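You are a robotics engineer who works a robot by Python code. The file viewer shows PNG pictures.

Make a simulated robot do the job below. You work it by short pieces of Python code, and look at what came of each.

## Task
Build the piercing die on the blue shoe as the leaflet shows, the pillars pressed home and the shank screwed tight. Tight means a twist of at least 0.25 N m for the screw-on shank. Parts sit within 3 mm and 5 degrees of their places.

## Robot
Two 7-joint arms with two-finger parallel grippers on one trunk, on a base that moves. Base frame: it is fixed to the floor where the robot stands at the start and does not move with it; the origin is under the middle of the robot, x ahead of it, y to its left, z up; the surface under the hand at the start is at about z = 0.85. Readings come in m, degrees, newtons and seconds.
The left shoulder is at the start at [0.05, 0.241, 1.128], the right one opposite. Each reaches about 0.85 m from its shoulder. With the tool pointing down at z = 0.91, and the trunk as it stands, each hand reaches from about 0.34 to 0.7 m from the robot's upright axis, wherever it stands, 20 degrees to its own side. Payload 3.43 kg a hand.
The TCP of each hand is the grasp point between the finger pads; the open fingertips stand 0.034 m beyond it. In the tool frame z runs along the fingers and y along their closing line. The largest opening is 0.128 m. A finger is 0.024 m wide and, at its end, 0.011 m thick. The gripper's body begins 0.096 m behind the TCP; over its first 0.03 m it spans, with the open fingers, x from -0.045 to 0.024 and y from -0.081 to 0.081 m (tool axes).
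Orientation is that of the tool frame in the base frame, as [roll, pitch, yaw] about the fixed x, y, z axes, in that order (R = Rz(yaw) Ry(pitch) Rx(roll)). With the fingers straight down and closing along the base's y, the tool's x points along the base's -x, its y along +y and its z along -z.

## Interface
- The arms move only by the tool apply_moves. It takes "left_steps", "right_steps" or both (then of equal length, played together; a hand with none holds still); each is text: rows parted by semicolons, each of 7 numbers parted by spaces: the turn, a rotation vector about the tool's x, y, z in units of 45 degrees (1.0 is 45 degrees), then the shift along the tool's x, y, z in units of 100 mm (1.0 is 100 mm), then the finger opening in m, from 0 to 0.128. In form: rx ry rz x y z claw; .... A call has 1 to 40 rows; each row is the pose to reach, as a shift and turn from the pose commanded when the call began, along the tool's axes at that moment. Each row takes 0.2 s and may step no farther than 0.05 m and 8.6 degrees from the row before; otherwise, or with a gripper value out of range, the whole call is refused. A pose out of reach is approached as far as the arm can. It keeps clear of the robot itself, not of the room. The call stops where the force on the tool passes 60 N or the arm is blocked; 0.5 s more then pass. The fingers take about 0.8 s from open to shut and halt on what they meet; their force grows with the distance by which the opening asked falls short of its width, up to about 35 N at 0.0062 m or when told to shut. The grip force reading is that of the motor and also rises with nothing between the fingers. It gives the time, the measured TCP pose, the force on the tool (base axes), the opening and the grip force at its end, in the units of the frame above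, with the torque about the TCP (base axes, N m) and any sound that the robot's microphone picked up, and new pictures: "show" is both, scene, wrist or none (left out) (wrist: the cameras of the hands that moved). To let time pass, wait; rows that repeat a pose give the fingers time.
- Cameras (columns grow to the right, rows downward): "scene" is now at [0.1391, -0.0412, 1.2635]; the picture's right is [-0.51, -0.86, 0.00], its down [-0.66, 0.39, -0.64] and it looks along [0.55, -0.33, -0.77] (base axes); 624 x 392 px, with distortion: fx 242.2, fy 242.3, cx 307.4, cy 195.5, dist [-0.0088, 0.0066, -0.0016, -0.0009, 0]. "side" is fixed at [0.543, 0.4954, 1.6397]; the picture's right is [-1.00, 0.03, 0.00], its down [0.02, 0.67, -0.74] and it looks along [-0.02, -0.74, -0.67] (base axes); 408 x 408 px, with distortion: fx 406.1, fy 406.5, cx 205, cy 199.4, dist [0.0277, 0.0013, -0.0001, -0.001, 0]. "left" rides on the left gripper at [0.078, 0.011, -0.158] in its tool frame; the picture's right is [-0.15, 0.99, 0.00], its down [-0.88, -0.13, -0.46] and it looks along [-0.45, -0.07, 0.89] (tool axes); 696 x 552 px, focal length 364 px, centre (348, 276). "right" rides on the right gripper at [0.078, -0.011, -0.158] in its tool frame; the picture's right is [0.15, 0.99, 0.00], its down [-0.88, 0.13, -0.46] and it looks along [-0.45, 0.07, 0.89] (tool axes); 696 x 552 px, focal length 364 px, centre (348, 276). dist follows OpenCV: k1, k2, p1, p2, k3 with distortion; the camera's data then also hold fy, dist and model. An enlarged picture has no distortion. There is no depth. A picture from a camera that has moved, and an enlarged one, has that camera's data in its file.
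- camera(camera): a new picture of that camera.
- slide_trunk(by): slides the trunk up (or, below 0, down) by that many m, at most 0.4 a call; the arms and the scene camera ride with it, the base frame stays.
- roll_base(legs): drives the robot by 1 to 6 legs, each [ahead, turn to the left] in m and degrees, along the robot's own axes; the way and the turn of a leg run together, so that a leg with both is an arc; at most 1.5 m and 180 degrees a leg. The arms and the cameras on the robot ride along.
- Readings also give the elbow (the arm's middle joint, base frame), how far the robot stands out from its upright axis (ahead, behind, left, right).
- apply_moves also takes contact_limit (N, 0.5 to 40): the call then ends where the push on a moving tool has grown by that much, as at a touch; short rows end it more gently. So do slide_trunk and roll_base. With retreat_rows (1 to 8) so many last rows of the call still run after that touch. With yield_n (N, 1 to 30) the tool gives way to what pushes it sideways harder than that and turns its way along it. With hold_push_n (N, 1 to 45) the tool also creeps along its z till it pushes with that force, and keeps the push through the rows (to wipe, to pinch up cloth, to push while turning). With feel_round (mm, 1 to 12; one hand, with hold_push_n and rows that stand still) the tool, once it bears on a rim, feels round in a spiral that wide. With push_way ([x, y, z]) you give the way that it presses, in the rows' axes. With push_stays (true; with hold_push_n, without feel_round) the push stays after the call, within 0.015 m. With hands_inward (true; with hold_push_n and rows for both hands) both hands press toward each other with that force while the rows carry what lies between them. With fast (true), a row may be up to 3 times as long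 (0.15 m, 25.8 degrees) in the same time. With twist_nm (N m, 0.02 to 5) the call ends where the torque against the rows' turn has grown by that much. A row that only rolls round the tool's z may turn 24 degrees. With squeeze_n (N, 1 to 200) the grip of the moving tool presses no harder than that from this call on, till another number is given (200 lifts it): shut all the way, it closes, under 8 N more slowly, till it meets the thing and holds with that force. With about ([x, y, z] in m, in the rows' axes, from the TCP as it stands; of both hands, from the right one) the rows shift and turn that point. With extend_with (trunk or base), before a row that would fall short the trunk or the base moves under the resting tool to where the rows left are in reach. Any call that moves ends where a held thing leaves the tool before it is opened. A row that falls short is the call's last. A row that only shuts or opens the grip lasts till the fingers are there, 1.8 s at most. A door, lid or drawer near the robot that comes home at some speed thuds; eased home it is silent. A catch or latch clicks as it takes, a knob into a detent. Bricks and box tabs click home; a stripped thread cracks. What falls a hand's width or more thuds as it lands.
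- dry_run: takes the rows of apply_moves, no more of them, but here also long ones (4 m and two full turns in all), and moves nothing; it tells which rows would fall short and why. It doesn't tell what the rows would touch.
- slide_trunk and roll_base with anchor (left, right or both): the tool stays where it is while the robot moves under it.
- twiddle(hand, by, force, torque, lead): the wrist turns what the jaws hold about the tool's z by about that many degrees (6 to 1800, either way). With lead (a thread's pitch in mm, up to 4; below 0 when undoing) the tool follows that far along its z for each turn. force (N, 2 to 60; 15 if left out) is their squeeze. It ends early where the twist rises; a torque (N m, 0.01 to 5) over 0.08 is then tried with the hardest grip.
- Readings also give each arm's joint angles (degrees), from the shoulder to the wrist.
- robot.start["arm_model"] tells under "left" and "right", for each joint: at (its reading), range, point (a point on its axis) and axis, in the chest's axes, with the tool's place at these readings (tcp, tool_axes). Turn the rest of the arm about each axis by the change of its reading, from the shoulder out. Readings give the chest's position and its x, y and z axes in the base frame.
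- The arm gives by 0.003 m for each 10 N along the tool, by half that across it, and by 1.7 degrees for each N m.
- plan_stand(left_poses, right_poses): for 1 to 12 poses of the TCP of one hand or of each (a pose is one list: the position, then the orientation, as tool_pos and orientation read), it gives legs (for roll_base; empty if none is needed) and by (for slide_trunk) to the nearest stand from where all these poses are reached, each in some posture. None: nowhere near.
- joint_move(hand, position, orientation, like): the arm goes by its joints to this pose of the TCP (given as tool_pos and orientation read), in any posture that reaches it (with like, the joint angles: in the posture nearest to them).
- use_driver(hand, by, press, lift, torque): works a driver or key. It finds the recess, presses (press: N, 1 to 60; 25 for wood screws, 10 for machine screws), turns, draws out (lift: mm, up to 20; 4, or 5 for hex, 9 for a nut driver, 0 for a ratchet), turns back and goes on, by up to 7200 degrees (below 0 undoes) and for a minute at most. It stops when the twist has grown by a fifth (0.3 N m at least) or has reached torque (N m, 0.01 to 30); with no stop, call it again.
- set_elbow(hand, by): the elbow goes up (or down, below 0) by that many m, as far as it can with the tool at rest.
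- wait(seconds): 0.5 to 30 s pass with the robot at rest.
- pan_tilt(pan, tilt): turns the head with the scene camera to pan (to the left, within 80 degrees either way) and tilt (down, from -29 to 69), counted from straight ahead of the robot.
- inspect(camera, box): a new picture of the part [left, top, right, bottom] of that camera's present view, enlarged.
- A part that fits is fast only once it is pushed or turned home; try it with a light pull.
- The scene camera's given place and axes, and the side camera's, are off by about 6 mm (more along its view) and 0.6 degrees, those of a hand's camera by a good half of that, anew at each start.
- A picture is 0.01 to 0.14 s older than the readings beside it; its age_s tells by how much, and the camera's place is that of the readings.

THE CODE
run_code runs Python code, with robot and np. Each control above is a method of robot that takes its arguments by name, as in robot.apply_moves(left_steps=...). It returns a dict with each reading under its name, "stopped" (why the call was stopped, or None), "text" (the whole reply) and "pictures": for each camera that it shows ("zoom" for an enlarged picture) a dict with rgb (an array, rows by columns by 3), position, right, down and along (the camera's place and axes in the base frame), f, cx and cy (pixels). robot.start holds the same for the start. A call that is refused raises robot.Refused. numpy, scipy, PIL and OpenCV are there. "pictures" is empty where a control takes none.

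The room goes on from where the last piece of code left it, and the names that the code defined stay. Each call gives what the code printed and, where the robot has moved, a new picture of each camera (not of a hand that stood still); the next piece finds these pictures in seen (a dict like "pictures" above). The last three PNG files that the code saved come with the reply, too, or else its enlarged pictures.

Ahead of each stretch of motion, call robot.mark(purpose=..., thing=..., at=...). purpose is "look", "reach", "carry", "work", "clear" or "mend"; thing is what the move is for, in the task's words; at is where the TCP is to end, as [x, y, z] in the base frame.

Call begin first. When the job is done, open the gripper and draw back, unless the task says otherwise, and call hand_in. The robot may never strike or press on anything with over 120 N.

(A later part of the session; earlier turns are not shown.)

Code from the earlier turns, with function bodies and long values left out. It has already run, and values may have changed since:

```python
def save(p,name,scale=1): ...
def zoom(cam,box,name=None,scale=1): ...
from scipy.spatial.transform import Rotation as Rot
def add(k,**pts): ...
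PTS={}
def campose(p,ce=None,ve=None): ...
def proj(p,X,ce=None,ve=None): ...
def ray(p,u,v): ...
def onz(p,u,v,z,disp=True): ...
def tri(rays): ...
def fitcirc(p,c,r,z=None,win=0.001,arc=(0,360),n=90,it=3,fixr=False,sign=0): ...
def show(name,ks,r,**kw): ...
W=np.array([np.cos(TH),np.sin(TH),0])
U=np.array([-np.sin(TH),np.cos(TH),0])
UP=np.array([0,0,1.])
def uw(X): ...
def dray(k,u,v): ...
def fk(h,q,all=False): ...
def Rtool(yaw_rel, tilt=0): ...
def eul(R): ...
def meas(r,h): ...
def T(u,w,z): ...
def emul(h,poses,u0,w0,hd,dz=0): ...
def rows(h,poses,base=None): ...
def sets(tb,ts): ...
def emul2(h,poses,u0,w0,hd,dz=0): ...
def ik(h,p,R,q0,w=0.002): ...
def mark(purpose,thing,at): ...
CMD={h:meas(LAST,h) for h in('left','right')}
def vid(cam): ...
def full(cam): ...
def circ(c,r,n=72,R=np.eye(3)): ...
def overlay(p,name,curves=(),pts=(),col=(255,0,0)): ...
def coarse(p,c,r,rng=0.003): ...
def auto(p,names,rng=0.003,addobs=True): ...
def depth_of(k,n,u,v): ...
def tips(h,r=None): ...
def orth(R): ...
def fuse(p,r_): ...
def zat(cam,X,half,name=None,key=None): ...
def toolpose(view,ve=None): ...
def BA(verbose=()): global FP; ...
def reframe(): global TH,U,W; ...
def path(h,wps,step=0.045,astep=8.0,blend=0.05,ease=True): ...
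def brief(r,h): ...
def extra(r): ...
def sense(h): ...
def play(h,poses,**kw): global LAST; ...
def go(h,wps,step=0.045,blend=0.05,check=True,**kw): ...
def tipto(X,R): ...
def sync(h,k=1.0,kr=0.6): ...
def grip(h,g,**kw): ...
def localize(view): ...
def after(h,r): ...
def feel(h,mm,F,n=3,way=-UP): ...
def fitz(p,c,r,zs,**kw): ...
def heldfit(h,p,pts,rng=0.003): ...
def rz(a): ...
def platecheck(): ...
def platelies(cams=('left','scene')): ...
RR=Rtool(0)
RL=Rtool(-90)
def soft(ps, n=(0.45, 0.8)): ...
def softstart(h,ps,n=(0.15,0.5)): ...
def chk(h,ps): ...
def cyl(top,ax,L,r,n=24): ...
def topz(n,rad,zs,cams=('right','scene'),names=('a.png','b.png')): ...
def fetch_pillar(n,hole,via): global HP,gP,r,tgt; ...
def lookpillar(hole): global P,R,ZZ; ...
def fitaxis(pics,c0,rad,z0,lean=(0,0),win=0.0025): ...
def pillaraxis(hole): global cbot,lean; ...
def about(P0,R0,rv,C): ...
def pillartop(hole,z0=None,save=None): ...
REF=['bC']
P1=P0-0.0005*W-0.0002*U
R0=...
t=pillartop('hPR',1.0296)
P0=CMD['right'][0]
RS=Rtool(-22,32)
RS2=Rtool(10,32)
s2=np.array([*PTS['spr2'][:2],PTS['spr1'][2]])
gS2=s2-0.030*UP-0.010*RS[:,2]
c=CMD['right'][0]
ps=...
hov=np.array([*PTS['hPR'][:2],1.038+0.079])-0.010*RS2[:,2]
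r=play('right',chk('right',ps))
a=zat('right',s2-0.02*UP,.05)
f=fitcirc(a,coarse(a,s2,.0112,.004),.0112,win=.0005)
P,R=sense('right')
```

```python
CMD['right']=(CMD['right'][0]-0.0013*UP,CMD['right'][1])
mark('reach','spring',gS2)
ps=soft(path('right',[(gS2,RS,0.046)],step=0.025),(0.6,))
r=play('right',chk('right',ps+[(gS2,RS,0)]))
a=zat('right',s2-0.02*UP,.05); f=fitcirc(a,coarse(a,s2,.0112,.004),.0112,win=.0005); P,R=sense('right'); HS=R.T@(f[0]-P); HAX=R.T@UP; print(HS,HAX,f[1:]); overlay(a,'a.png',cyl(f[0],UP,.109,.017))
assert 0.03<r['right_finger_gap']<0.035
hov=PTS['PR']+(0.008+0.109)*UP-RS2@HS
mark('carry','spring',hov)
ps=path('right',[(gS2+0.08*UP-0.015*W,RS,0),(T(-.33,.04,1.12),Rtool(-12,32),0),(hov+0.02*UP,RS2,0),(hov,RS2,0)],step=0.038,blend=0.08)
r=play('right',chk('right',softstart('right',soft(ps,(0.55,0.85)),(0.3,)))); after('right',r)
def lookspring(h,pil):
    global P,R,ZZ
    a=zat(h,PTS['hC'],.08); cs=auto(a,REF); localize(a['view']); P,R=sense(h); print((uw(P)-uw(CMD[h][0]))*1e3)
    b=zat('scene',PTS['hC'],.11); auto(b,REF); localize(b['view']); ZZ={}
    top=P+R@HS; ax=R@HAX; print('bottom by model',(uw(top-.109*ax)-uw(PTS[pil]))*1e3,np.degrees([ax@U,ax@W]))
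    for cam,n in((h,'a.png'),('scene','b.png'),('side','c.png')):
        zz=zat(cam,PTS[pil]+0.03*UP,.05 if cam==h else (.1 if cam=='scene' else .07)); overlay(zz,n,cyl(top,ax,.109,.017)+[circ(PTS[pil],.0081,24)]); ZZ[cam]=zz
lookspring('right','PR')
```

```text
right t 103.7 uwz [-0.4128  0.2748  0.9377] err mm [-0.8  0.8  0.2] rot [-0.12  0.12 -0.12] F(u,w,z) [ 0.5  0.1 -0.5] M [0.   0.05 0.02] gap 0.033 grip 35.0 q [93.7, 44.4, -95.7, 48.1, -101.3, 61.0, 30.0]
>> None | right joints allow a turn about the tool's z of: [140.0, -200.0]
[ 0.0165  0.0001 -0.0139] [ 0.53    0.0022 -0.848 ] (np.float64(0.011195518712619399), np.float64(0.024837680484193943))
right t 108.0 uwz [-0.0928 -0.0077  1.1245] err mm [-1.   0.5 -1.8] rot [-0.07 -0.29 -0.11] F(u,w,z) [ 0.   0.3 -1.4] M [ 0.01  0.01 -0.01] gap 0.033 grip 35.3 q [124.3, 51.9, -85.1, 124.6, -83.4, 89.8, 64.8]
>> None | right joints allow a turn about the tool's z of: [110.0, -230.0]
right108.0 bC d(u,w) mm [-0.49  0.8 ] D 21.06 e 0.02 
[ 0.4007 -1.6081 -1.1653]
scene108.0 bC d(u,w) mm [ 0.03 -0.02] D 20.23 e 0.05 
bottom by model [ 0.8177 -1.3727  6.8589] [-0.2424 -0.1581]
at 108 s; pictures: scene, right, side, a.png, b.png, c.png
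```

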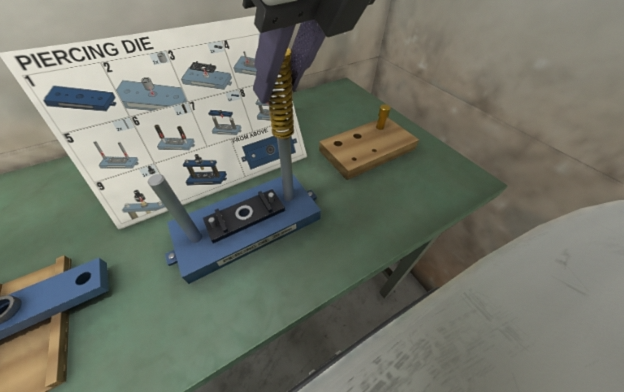

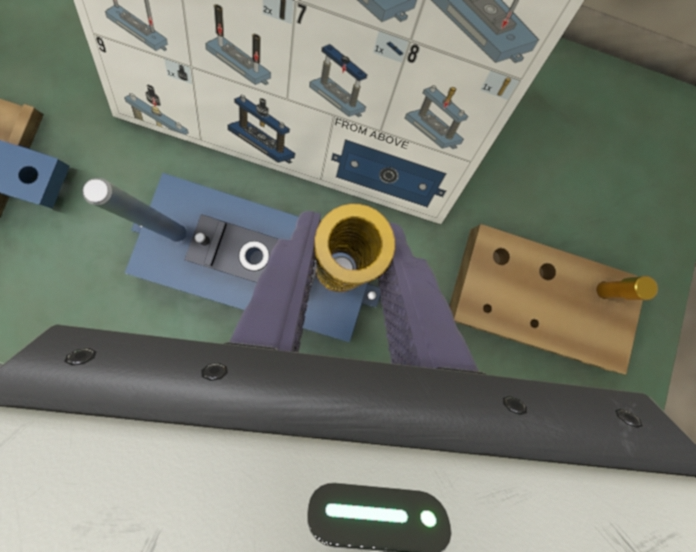

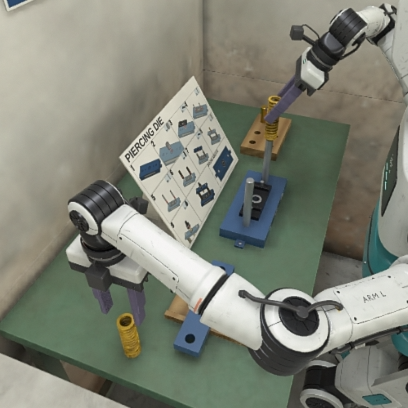

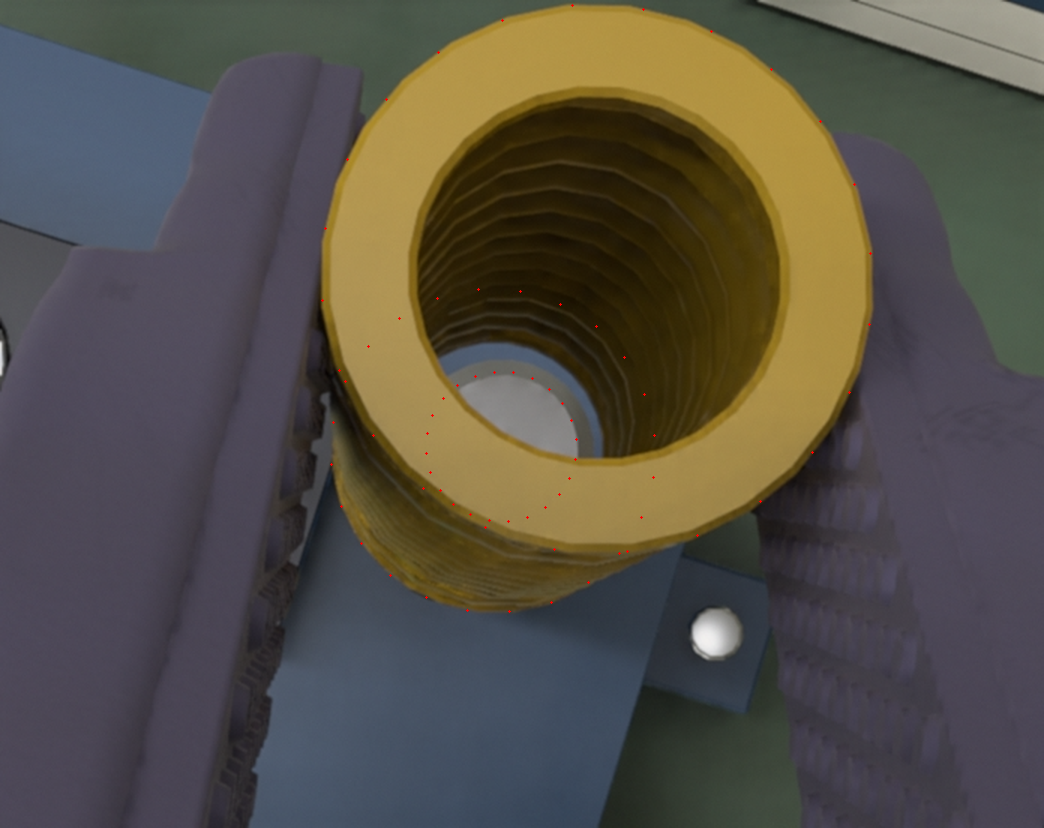

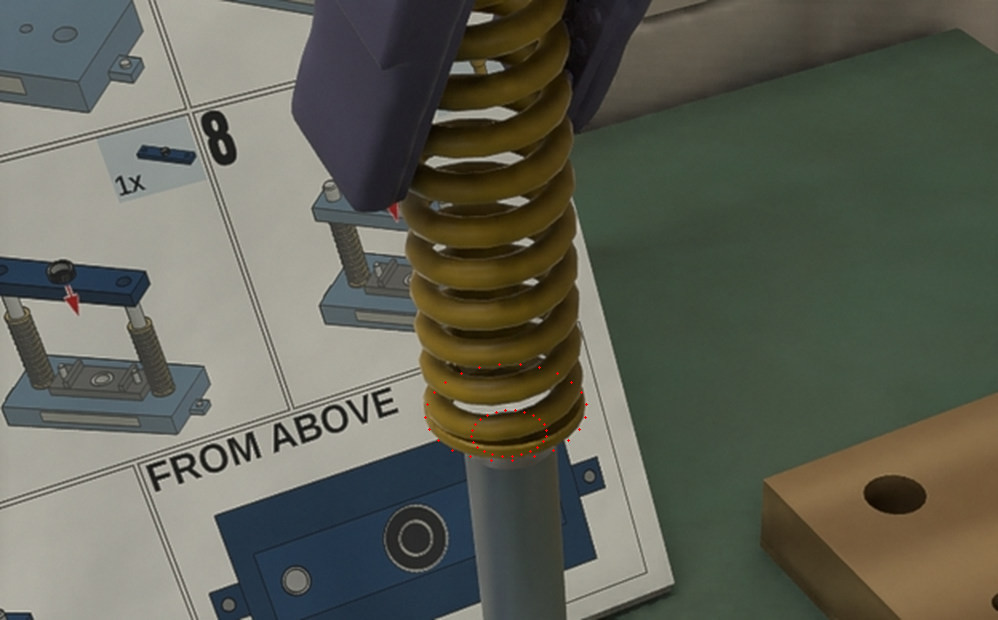

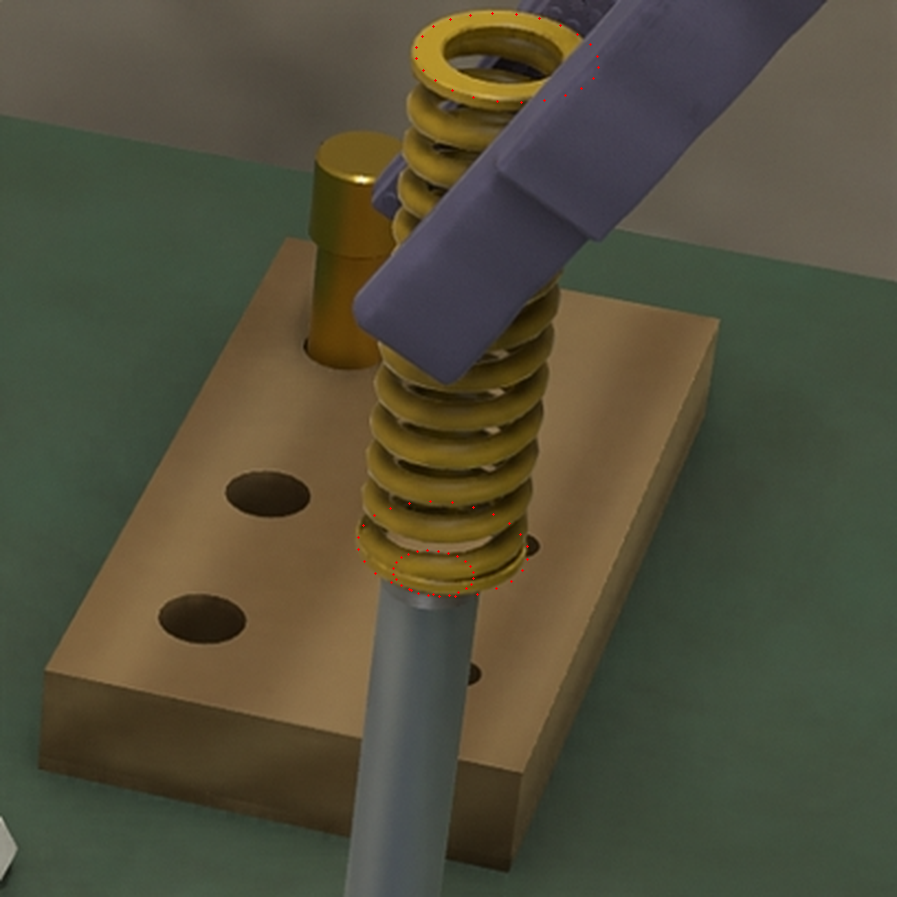

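```python
def thread_spring(h,d):
    global r
    P,R=sense(h); zb=(P+R@HS-.109*(R@HAX))[2]; P0,R0=CMD[h]; P1=P0+d; dz=zb-PTS['hC'][2]-0.0008
    mark('carry','spring',P1-dz*UP)
    r=play(h,[(P1-z*UP,R0,0) for z in(0.004,0.008,0.013,0.018)],contact_limit=8); after(h,r)
    if r['stopped']: return False
    r=play(h,chk(h,soft(path(h,[(P1-dz*UP,R0,0)],step=0.02),(0.6,)))); after(h,r)
    return not r['stopped']
ok=thread_spring('right',-0.0003*U+0.0007*W)
zat('scene',PTS['hPR']+0.05*UP,.13,'a.png');zat('side',PTS['hPR']+0.06*UP,.1,'b.png')
```

```text
right t 109.3 uwz [-0.0924 -0.0054  1.1076] err mm [ 0.7  0.6 -0.7] rot [-0.07 -0.29 -0.01] F(u,w,z) [ 0.1 -0.7 -2.4] M [-0.   -0.01  0.  ] gap 0.0326 grip 35.3 q [122.3, 52.7, -86.1, 126.8, -85.8, 88.3, 65.9]
>> None | right joints allow a turn about the tool's z of: [100.0, -230.0]
right t 111.7 uwz [-0.0934 -0.0056  0.9668] err mm [ 0.1 -0.2 -2.9] rot [-0.07 -0.29 -0.11] F(u,w,z) [-0.7 -0.4 -2. ] M [-0.01 -0.02  0.  ] gap 0.0328 grip 35.0 q [107.3, 55.9, -98.6, 138.1, -110.4, 77.5, 75.9]
>> None | right joints allow a turn about the tool's z of: [100.0, -250.0]
at 112 s; pictures: scene, right, side, a.png, b.png
```

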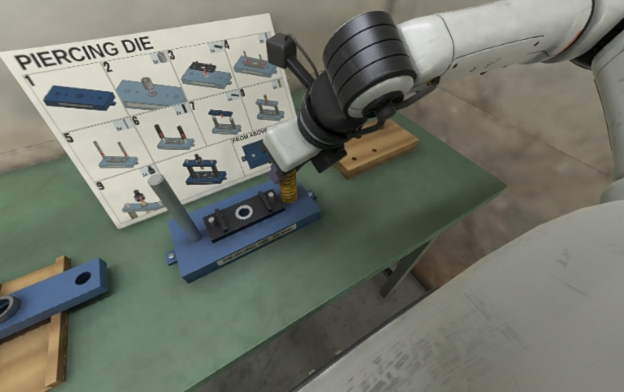

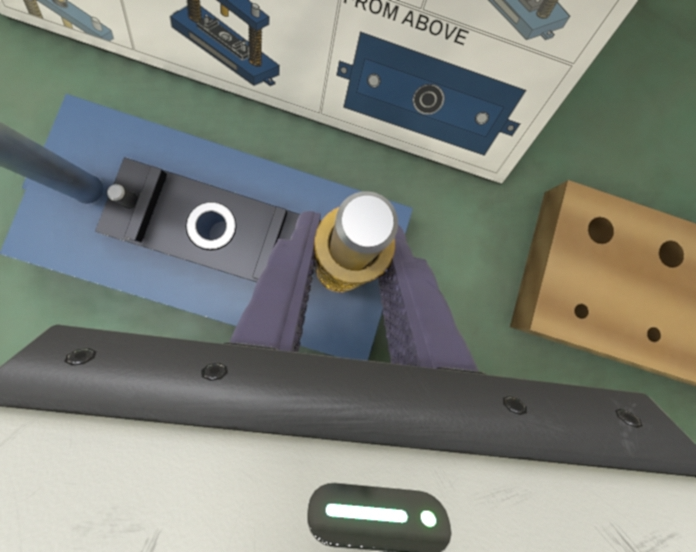

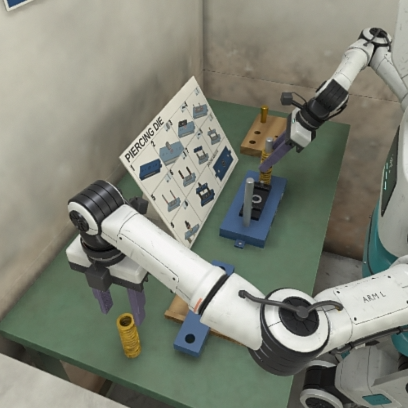

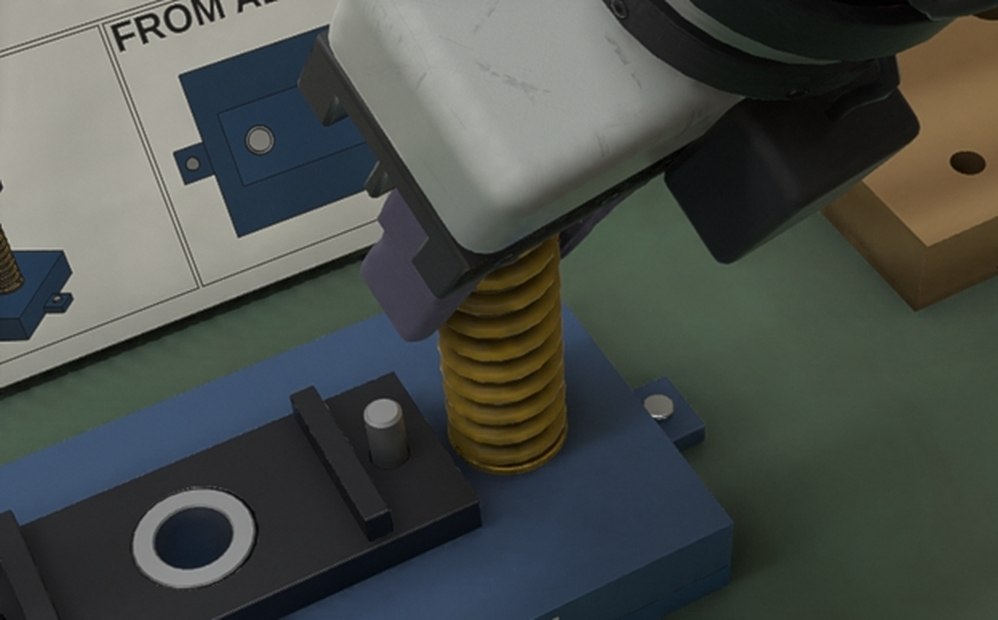

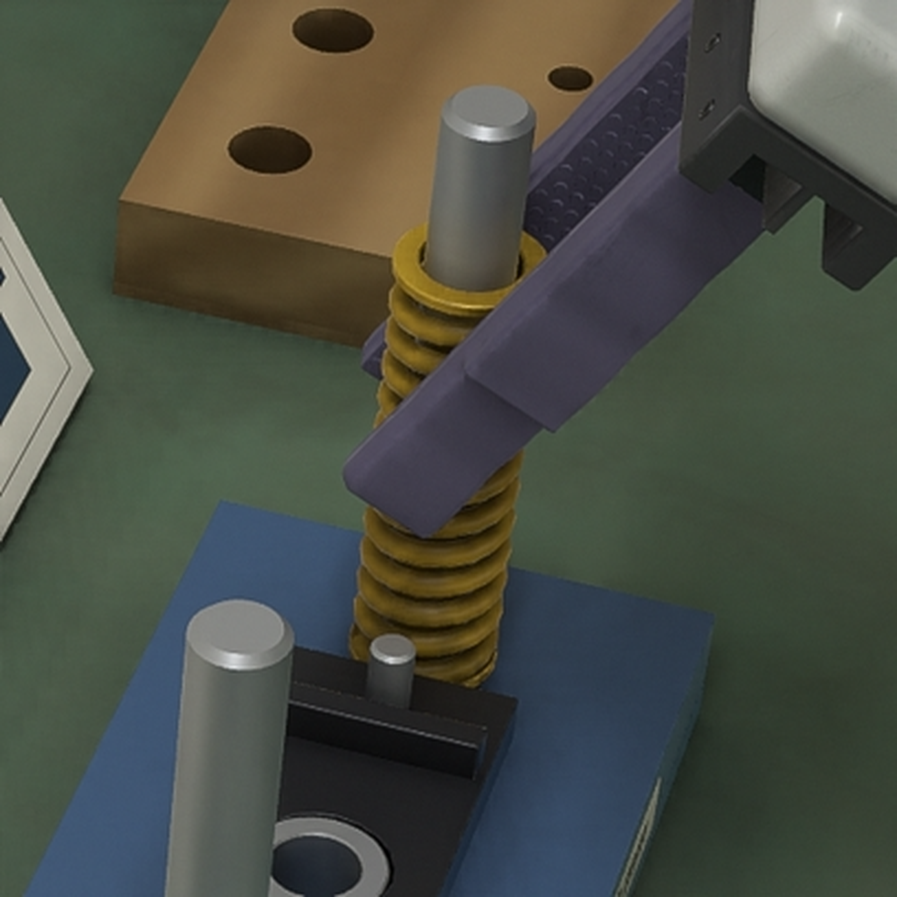

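```python
mark('clear','spring',CMD['right'][0]); r=grip('right',0.054)
c=CMD['right'][0]; gU=tipto(PTS['punch']-0.015*UP,RR)
mark('reach','punch',gU+0.04*UP)
ps=soft(path('right',[(c-0.06*W-0.012*U+0.025*UP,Rtool(10,16),0.054),(gU+0.065*UP-0.01*W,RR,0.046),(gU+0.04*UP,RR,0.046)],step=0.042,blend=0.03),(0.6,))
r=play('right',chk('right',ps))
a=zat('right',PTS['punch'],.04,key='r_punch'); overlay(a,'a.png',cyl(PTS['punch'],UP,.023,.0127))
# left: spring 1
a=zat('left',PTS['spr1']-0.02*UP,.05); auto(a,['spr1']); b=zat('left',PTS['tHL'],.05); auto(b,['tHL']); localize(a['view']); sync('left',0.4,0.3)
gS1=PTS['spr1']-0.018*UP; mark('reach','spring',gS1)
ps=soft(path('left',[(gS1,RL,0.048)],step=0.03),(0.6,))
r=play('left',chk('left',ps+[(gS1,RL,0)]))
s1=PTS['spr1']; a=zat('left',s1,.04); f=fitcirc(a,coarse(a,s1,.0112,.004),.0112,win=.0005); P,R=sense('left'); HS=R.T@(f[0]-P); HAX=R.T@UP; print(HS,HAX,f[1:])
assert 0.03<r['left_finger_gap']<0.035
hov=PTS['PL']+(0.008+0.109)*UP-RL@HS
mark('carry','spring',hov)
ps=path('left',[(gS1+0.10*UP,RL,0),(T(.3,.03,hov[2]+0.01),RL,0),(hov+0.022*UP,RL,0),(hov,RL,0)],step=0.038,blend=0.07)
r=play('left',chk('left',softstart('left',soft(ps,(0.55,0.85)),(0.3,)))); after('left',r)
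lookspring('left','PL')
```

```text
right t 112.5 uwz [-0.0933 -0.0055  0.9669] err mm [ 0.2 -0.2 -2.8] rot [-0.07 -0.29 -0.11] F(u,w,z) [-0.9  0.   0. ] M [ 0.01 -0.01  0.  ] gap 0.0538 grip 0.1 q [107.2, 55.9, -98.5, 138.1, -110.4, 77.5, 75.8]
>> None | left_mean force: [-0.1, -0.12, 0.26] | right_mean force: [0.16, -0.12, -0.98] | right joints allow a turn about the tool's z of: [100.0, -250.0]
right t 115.8 uwz [-0.4097  0.0909  0.9955] err mm [ 1.1 -0.4 -0.6] rot [-0.22 -0.02  0.39] F(u,w,z) [-0.7 -0.4  0. ] M [-0.02  0.01  0.04] gap 0.047 grip 0.1 q [107.8, 58.8, -98.7, 64.4, -84.7, 99.8, 5.4]
>> None | right joints allow a turn about the tool's z of: [160.0, -170.0]
left115.8 spr1 d(u,w) mm [-1.11 -0.1 ] D 22.37 e 0.02 
left115.8 tHL d(u,w) mm [-1.16 -0.03] D 21.05 e 0.03 
sync [ 0.6 -0.2 -0.3] [ 0.33  0.05 -0.17]
left t 118.3 uwz [0.4891 0.1194 0.9398] err mm [-0.7 -1.1 -1.2] rot [-0.33  0.25 -0.21] F(u,w,z) [-0.  -0.1 -0.1] M [-0.02 -0.05 -0.03] gap 0.0335 grip 34.8 q [96.0, 51.5, -90.7, 66.7, -87.8, 95.2, -75.2]
>> None | left joints allow a turn about the tool's z of: [90.0, -240.0]
[ 0.0009 -0.     -0.0187] [ 0.0061  0.0018 -1.    ] (np.float64(0.011188583049723966), np.float64(0.024630041905138525))
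left t 122.8 uwz [0.0925 0.0012 1.1278] err mm [ 1.2 -0.8 -0.1] rot [-0.13 -0.05 -0.11] F(u,w,z) [-0.   0.4 -2.2] M [ 0.01 -0.    0.02] gap 0.0335 grip 35.0 q [125.4, 10.8, -95.1, 77.3, -56.3, 99.0, -22.8]
>> None | left joints allow a turn about the tool's z of: [150.0, -220.0]
left122.8 bC d(u,w) mm [0.36 1.16] D 21.24 e 0.02 REJ
[-0.121   1.1088 -0.5705]
scene122.8 bC d(u,w) mm [0.04 0.01] D 20.25 e 0.05 
bottom by model [0.364  1.3928 7.4327] [-0.2358 -0.1601]
at 123 s; pictures: scene, right, left, side, a.png, b.png, c.png
```

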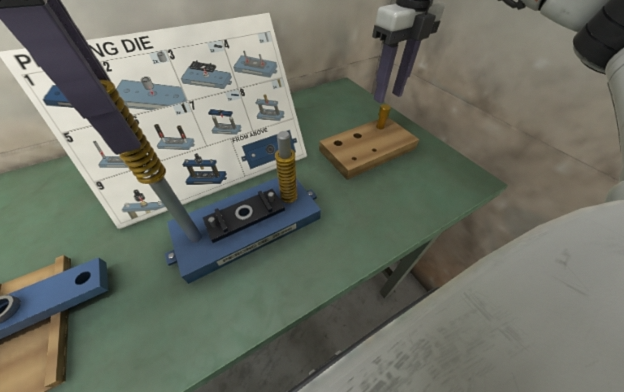

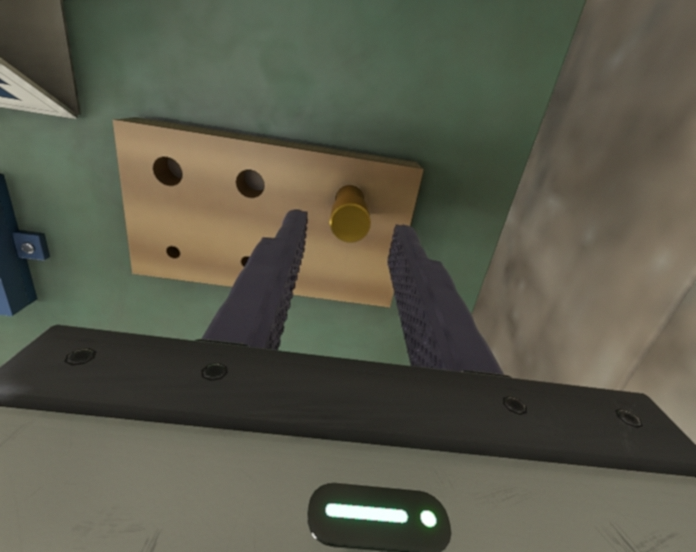

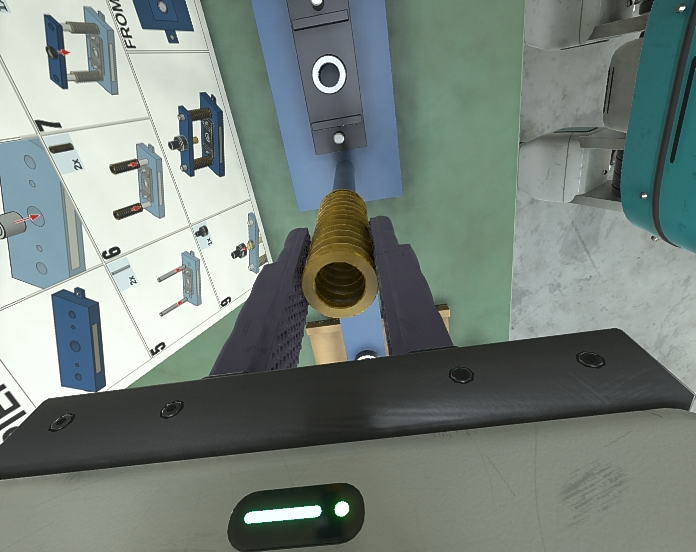

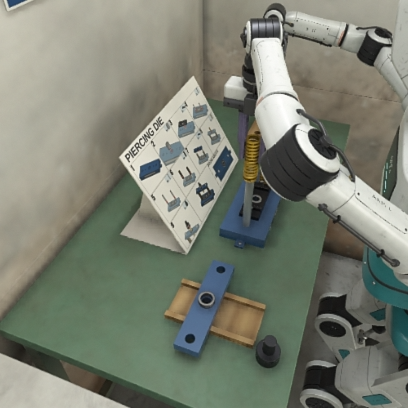

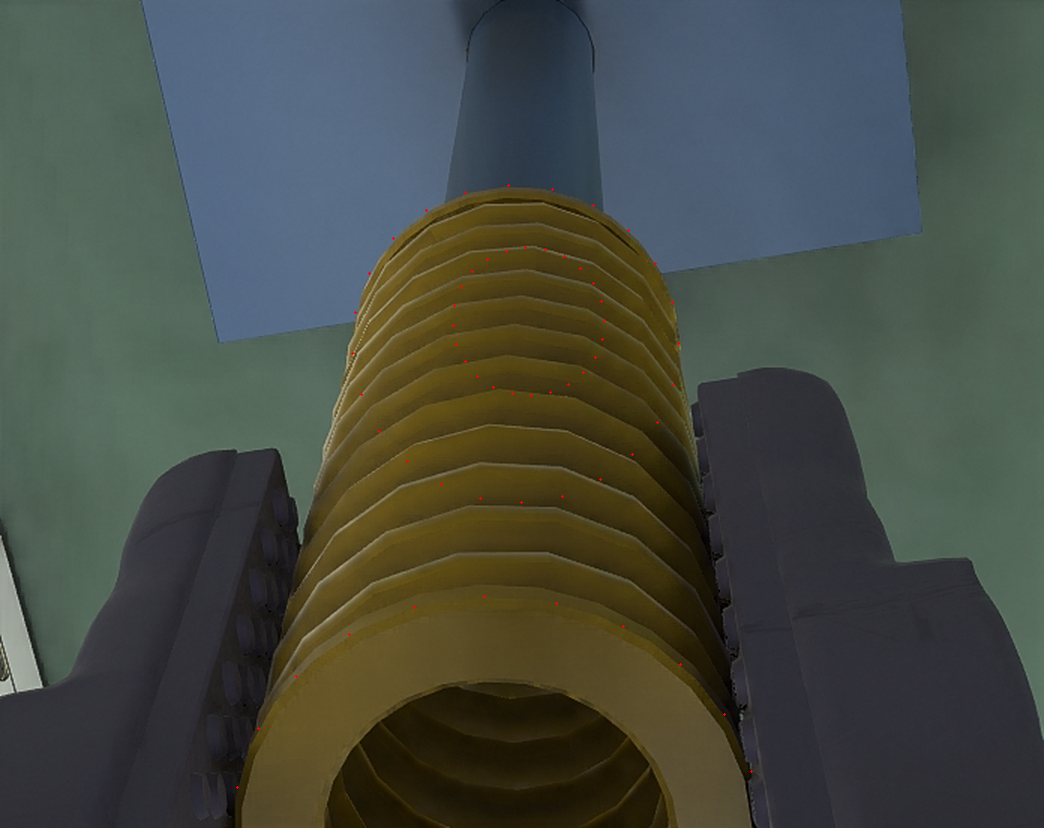

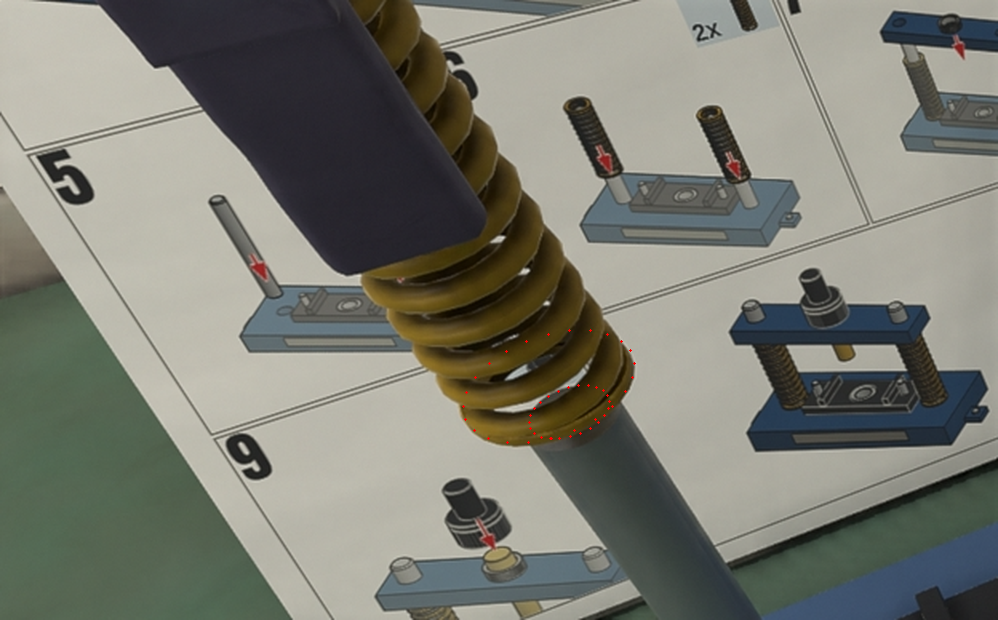

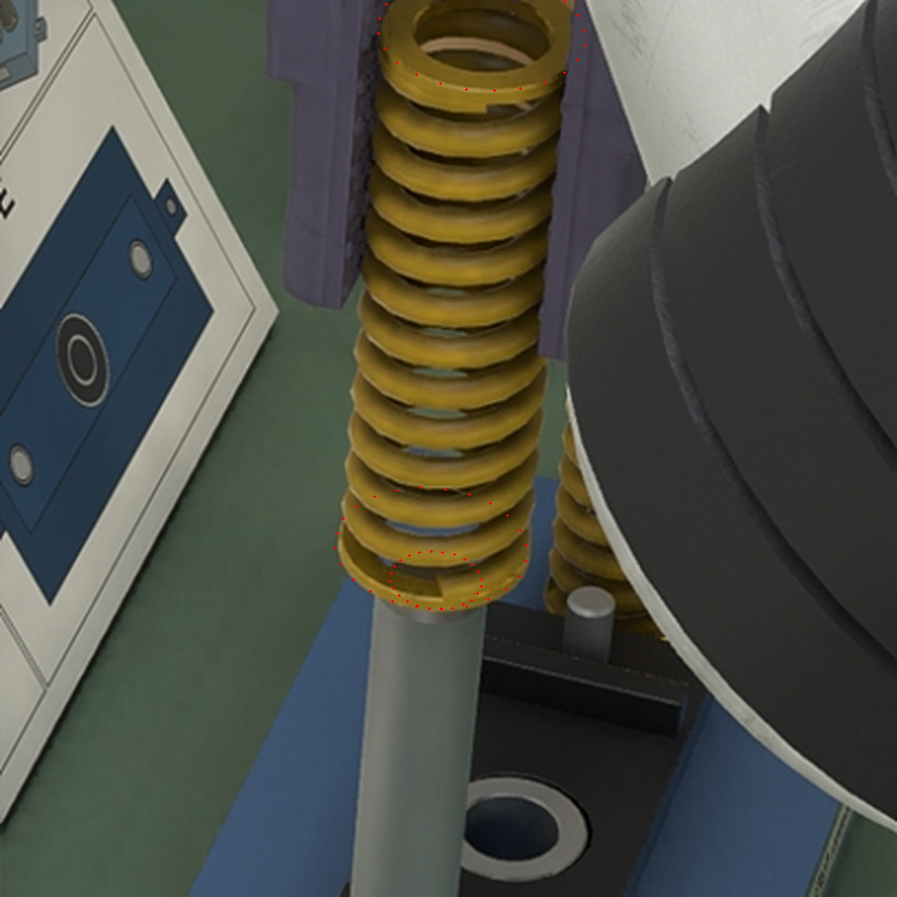

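```python
ok=thread_spring('left',-0.0001*U-0.0009*W)
if ok:
    mark('clear','spring',CMD['left'][0]); r=grip('left',0.072)
    ZT=PTS['tHR'][2]; tc=(PTS['tHL']+PTS['tHR'])/2; gT=tipto(tc-0.022*UP,RL); print(uw(tc),uw(PTS['tC']),uw(PTS['tHL']),uw(PTS['tHR']))
    c=CMD['left'][0]; mark('reach','top plate',gT)
    ps=soft(path('left',[(c+0.08*U,RL,0.072),(gT+0.075*UP,RL,0.072),(gT+0.04*UP,RL,0.072)],step=0.042,blend=0.03),(0.55,0.85))
    r=play('left',chk('left',ps))
    a=zat('left',tc-0.03*U,.16); cs=auto(a,['tHR','tC']); localize(a['view']); overlay(a,'a.png',cs,[t-0.04*UP for t in tips('left')])
    P,R=sense('left'); print((uw(P)-uw(CMD['left'][0]))*1e3,Rot.from_matrix(R@RL.T).as_rotvec(degrees=True))
    b=zat('scene',PTS['hC']+0.07*UP,.2); overlay(b,'b.png',sum([cyl(PTS[n]+.109*UP,UP,.109,.017) for n in('hPL','hPR')],[]))
    zat('side',PTS['hC']+0.06*UP,.15,'c.png')
```

```text
left t 123.9 uwz [0.0926 0.0001 1.1103] err mm [ 1.  -0.5  0.4] rot [-0.13 -0.05 -0.11] F(u,w,z) [ 0.2 -0.1 -2.2] M [ 0.01 -0.01  0.01] gap 0.0335 grip 34.8 q [124.0, 11.6, -95.7, 80.2, -57.4, 96.9, -21.6]
>> None | left joints allow a turn about the tool's z of: [150.0, -220.0]
left t 126.2 uwz [ 0.0931 -0.0007  0.9709] err mm [ 0.5  0.3 -0.1] rot [-0.13 -0.05 -0.01] F(u,w,z) [-0.4 -0.  -1.5] M [0.03 0.01 0.  ] gap 0.0335 grip 34.2 q [113.4, 13.9, -104.0, 93.3, -67.6, 81.1, -15.6]
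>> None | left joints allow a turn about the tool's z of: [160.0, -220.0]
left t 127.1 uwz [ 0.0931 -0.0008  0.9708] err mm [ 0.4  0.3 -0.2] rot [-0.13 -0.05 -0.11] F(u,w,z) [-0.4 -0.4  0.3] M [-0.02  0.04 -0.02] gap 0.0719 grip 0.0 q [113.4, 13.9, -104.0, 93.3, -67.5, 81.1, -15.6]
>> None | left_mean force: [0.12, -0.31, -0.06] | right_mean force: [0.07, -0.07, -0.24] | left joints allow a turn about the tool's z of: [160.0, -220.0]
[0.3511 0.0106 0.8853] [0.3511 0.0107 0.8969] [0.4431 0.0106 0.8854] [0.2591 0.0106 0.8853]
left t 129.6 uwz [0.3497 0.0125 0.9378] err mm [ 1.1 -2.1  0.5] rot [-0.13 -0.05 -0.11] F(u,w,z) [ 0.4 -0.3 -0.9] M [0.   0.03 0.  ] gap 0.0719 grip 0.0 q [114.1, 54.7, -112.2, 106.8, -77.4, 84.0, -41.7]
>> None | left joints allow a turn about the tool's z of: [130.0, -220.0]
left129.6 tHR d(u,w) mm [-0.95  0.81] D 21.12 e 0.05 
left129.6 tC d(u,w) mm [-0.91  0.71] D 27.37 e 0.05 REJ
[-0.4417  0.4821 -0.6363] [-0.1048  0.0477 -0.1163]
at 130 s; pictures: scene, left, side, a.png, b.png, c.png
```

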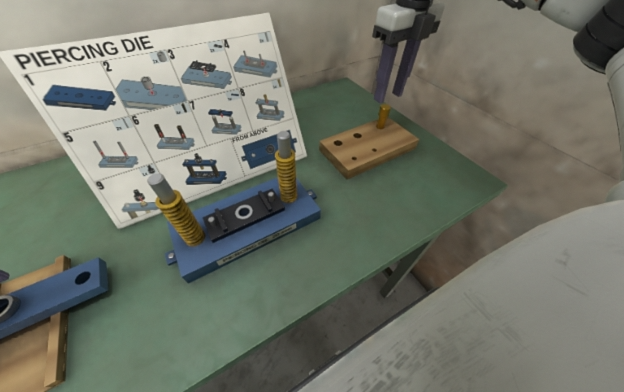

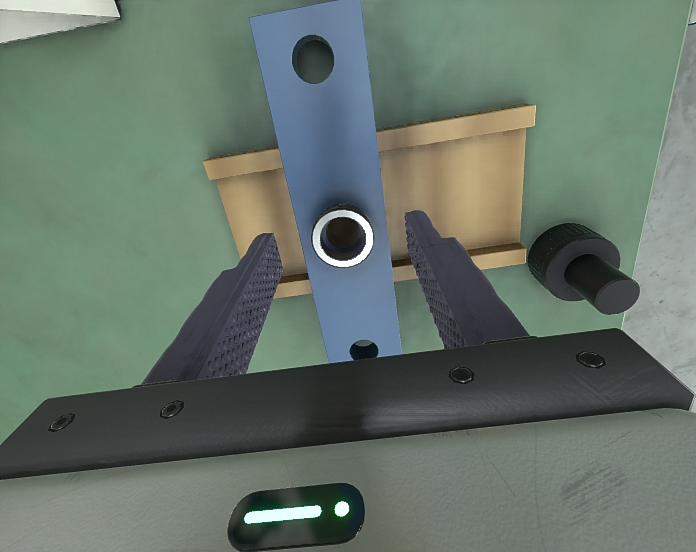

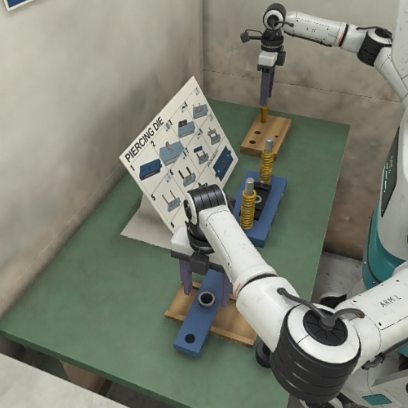

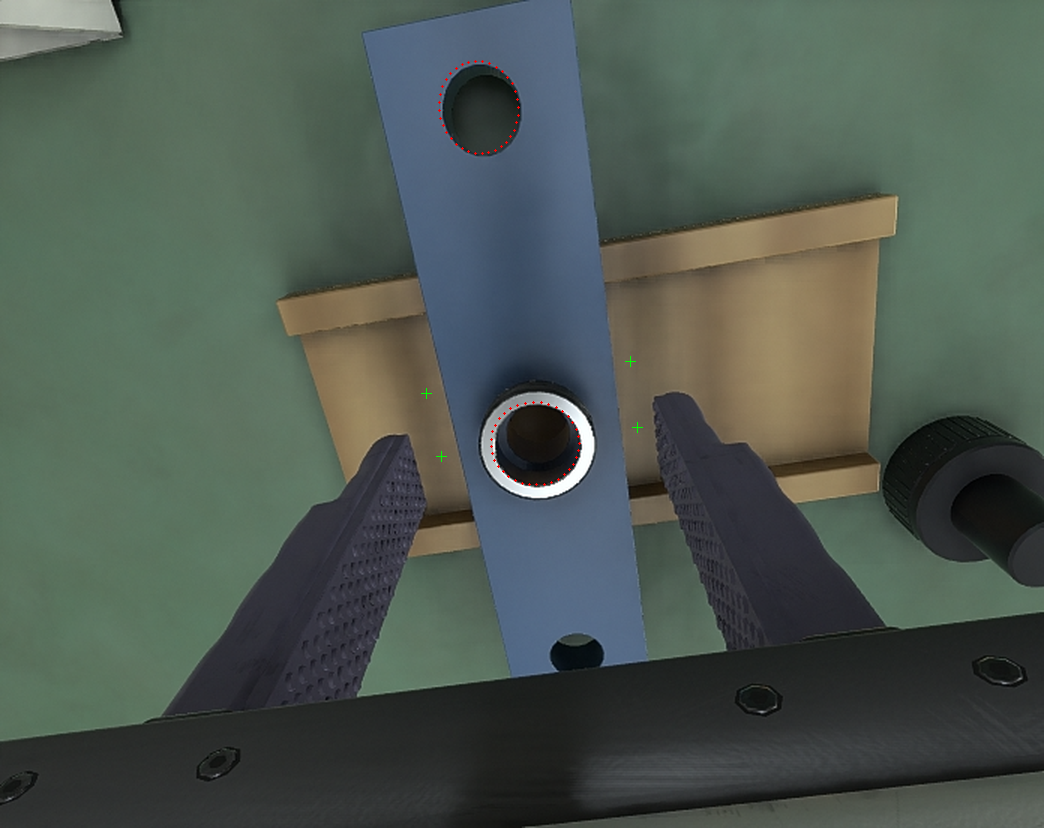

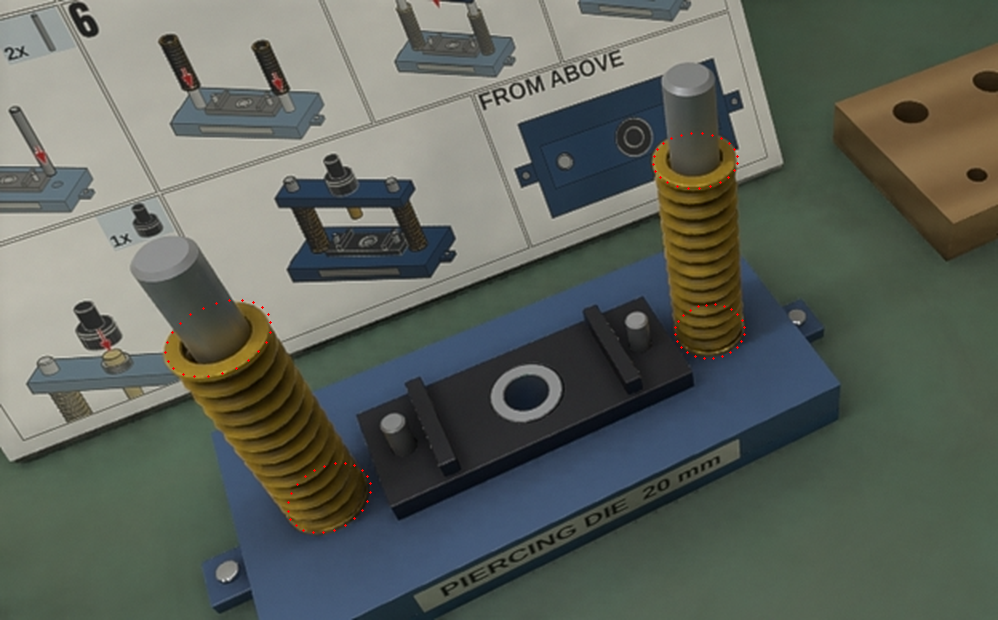

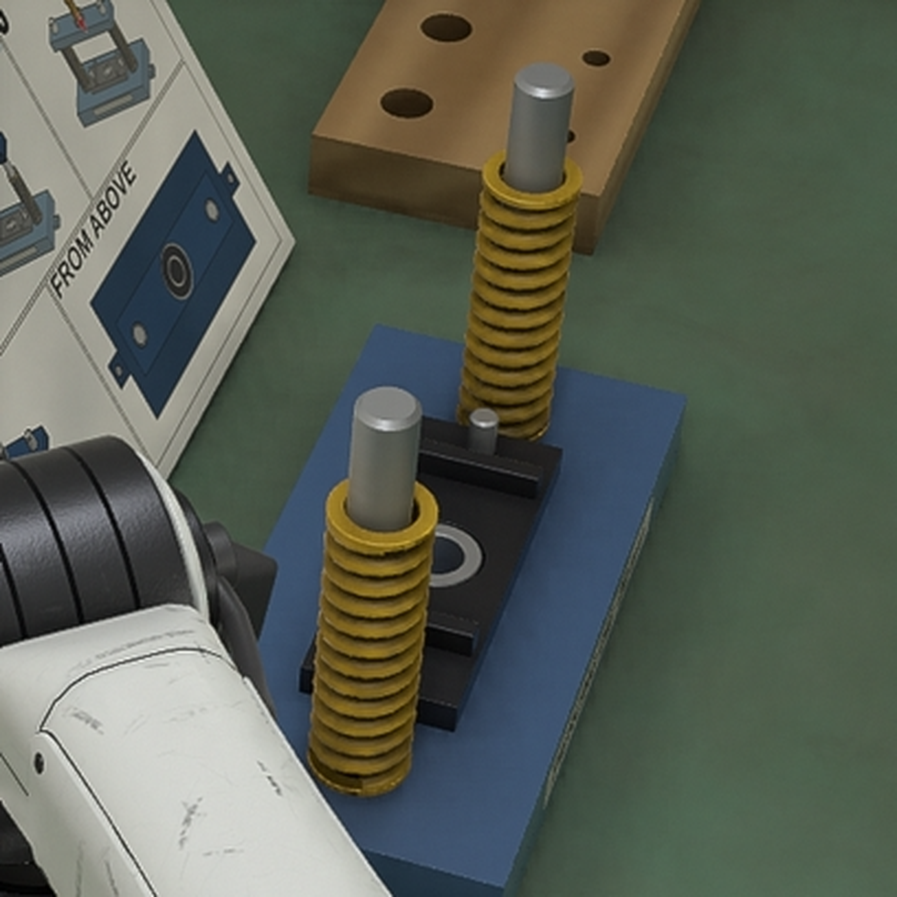

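```python
a=zat('left',PTS['shank']-.02*UP,.05,key='l_shank')
gT=tipto(tc-0.0255*UP,RL); mark('reach','top plate',gT)
ps=soft(path('left',[(gT,RL,0.066)],step=0.025),(0.6,))
r=play('left',chk('left',ps+[(gT,RL,0)]))
assert 0.05<r['left_finger_gap']<0.056
P,R=sense('left'); a=zat('left',tc-0.04*U,.16); HT,cs=heldfit('left',a,{'tHR':(R.T@(PTS['tHR']-P),.0105),'tC':(R.T@(PTS['tC']-P),.0136)}); HAX=R.T@UP; print(HT,HAX)
cen=HT['tC'][0]-(PTS['tC'][2]-ZT)*HAX; HT['tHL']=(2*cen-HT['tHR'][0],.0105); TT=0.0195
mid=(PTS['PL']+PTS['PR'])/2; hov=mid+(0.007+TT)*UP-RL@cen
mark('carry','top plate',hov)
pre=[(gT+d*UP,RL,0) for d in(0.003,0.008,0.016)]
sv=CMD['left']; CMD['left']=pre[-1][:2]
ps=path('left',[(gT+0.11*UP,RL,0),(T(.28,0.004,hov[2]+0.018),RL,0),(hov+0.018*UP,RL,0),(hov,RL,0)],step=0.03,blend=0.05); CMD['left']=sv
r=play('left',chk('left',pre+soft(ps,(0.5,0.8)))); after('left',r)
def lookplate():
    global P,R
    b=zat('scene',PTS['hC'],.11); auto(b,REF); localize(b['view'])
    P,R=sense('left'); print((uw(P)-uw(CMD['left'][0]))*1e3)
    a=zat('left',P+R@cen-0.04*U,.16); _,cs=heldfit('left',a,{k:HT[k] for k in('tHR','tC')},.002)
    a=zat('left',PTS['PR'],.03); overlay(a,'a.png',[circ(PTS['PR'],.0081,24),circ(P+R@HT['tHR'][0],.0105,24)])
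    b=zat('scene',P+R@cen-0.01*UP,.15); _,cs=heldfit('left',b,{k:HT[k] for k in('tHR','tHL')}); overlay(b,'b.png',cs+[circ(PTS[n],.0081,24) for n in('PL','PR')])
    c=zat('side',PTS['PL'],.08); overlay(c,'c.png',[circ(P+R@HT['tHL'][0],.0105,24)]); return a,b,c
za,zb,zc=lookplate()
```

```text
left t 131.9 uwz [0.3509 0.011  0.892 ] err mm [ 0.2 -0.4 -1.8] rot [-0.17 -0.15 -0.01] F(u,w,z) [ 3.1  1.6 -0.1] M [ 0.34  0.16 -0.08] gap 0.0538 grip 34.6 q [110.5, 54.6, -115.6, 107.8, -81.3, 78.2, -40.8]
>> None | left joints allow a turn about the tool's z of: [130.0, -220.0]
tHR uwz mm [258.67  10.84 885.28] slip [ 0.41 -0.21  0.  ] D 20.99 e 0.05
tC uwz mm [350.17  10.7  896.93] slip [0.9  0.03 0.  ] D 27.15 e 0.08
{'tHR': (array([ 0.0924, -0.0001,  0.0065]), 0.0105), 'tC': (array([ 0.0009,  0.    , -0.0053]), 0.0136)} [ 0.0018 -0.0025 -1.    ]
left t 137.7 uwz [0.0014 0.0013 1.0615] err mm [ 1.4 -0.  -1. ] rot [ 0.    0.   -0.01] F(u,w,z) [  0.   -0.8 -18. ] M [-0.03  0.04  0.  ] gap 0.0538 grip 35.1 q [120.7, -3.8, -99.1, 69.7, -57.5, 91.0, -19.1]
>> None | left joints allow a turn about the tool's z of: [160.0, -200.0]
scene137.7 bC d(u,w) mm [0.08 0.03] D 20.28 e 0.05 
[ 0.3699  0.9714 -0.8044]
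tHR uwz mm [ -91.15    1.03 1055.22] slip [-0.   -0.02 -0.  ] D 21.10 e 0.05
tC uwz mm [   0.29    0.98 1067.02] slip [ 0.04 -0.06 -0.  ] D 27.30 e 0.05
tHR uwz mm [ -90.69   -0.31 1055.22] slip [-0.46  1.33  0.  ] D 20.57 e 0.07
tHL uwz mm [  92.7    -0.46 1055.53] slip [-0.85  1.23  0.  ] D 20.59 e 0.05
at 138 s; pictures: scene, left, side, a.png, b.png, c.png
```

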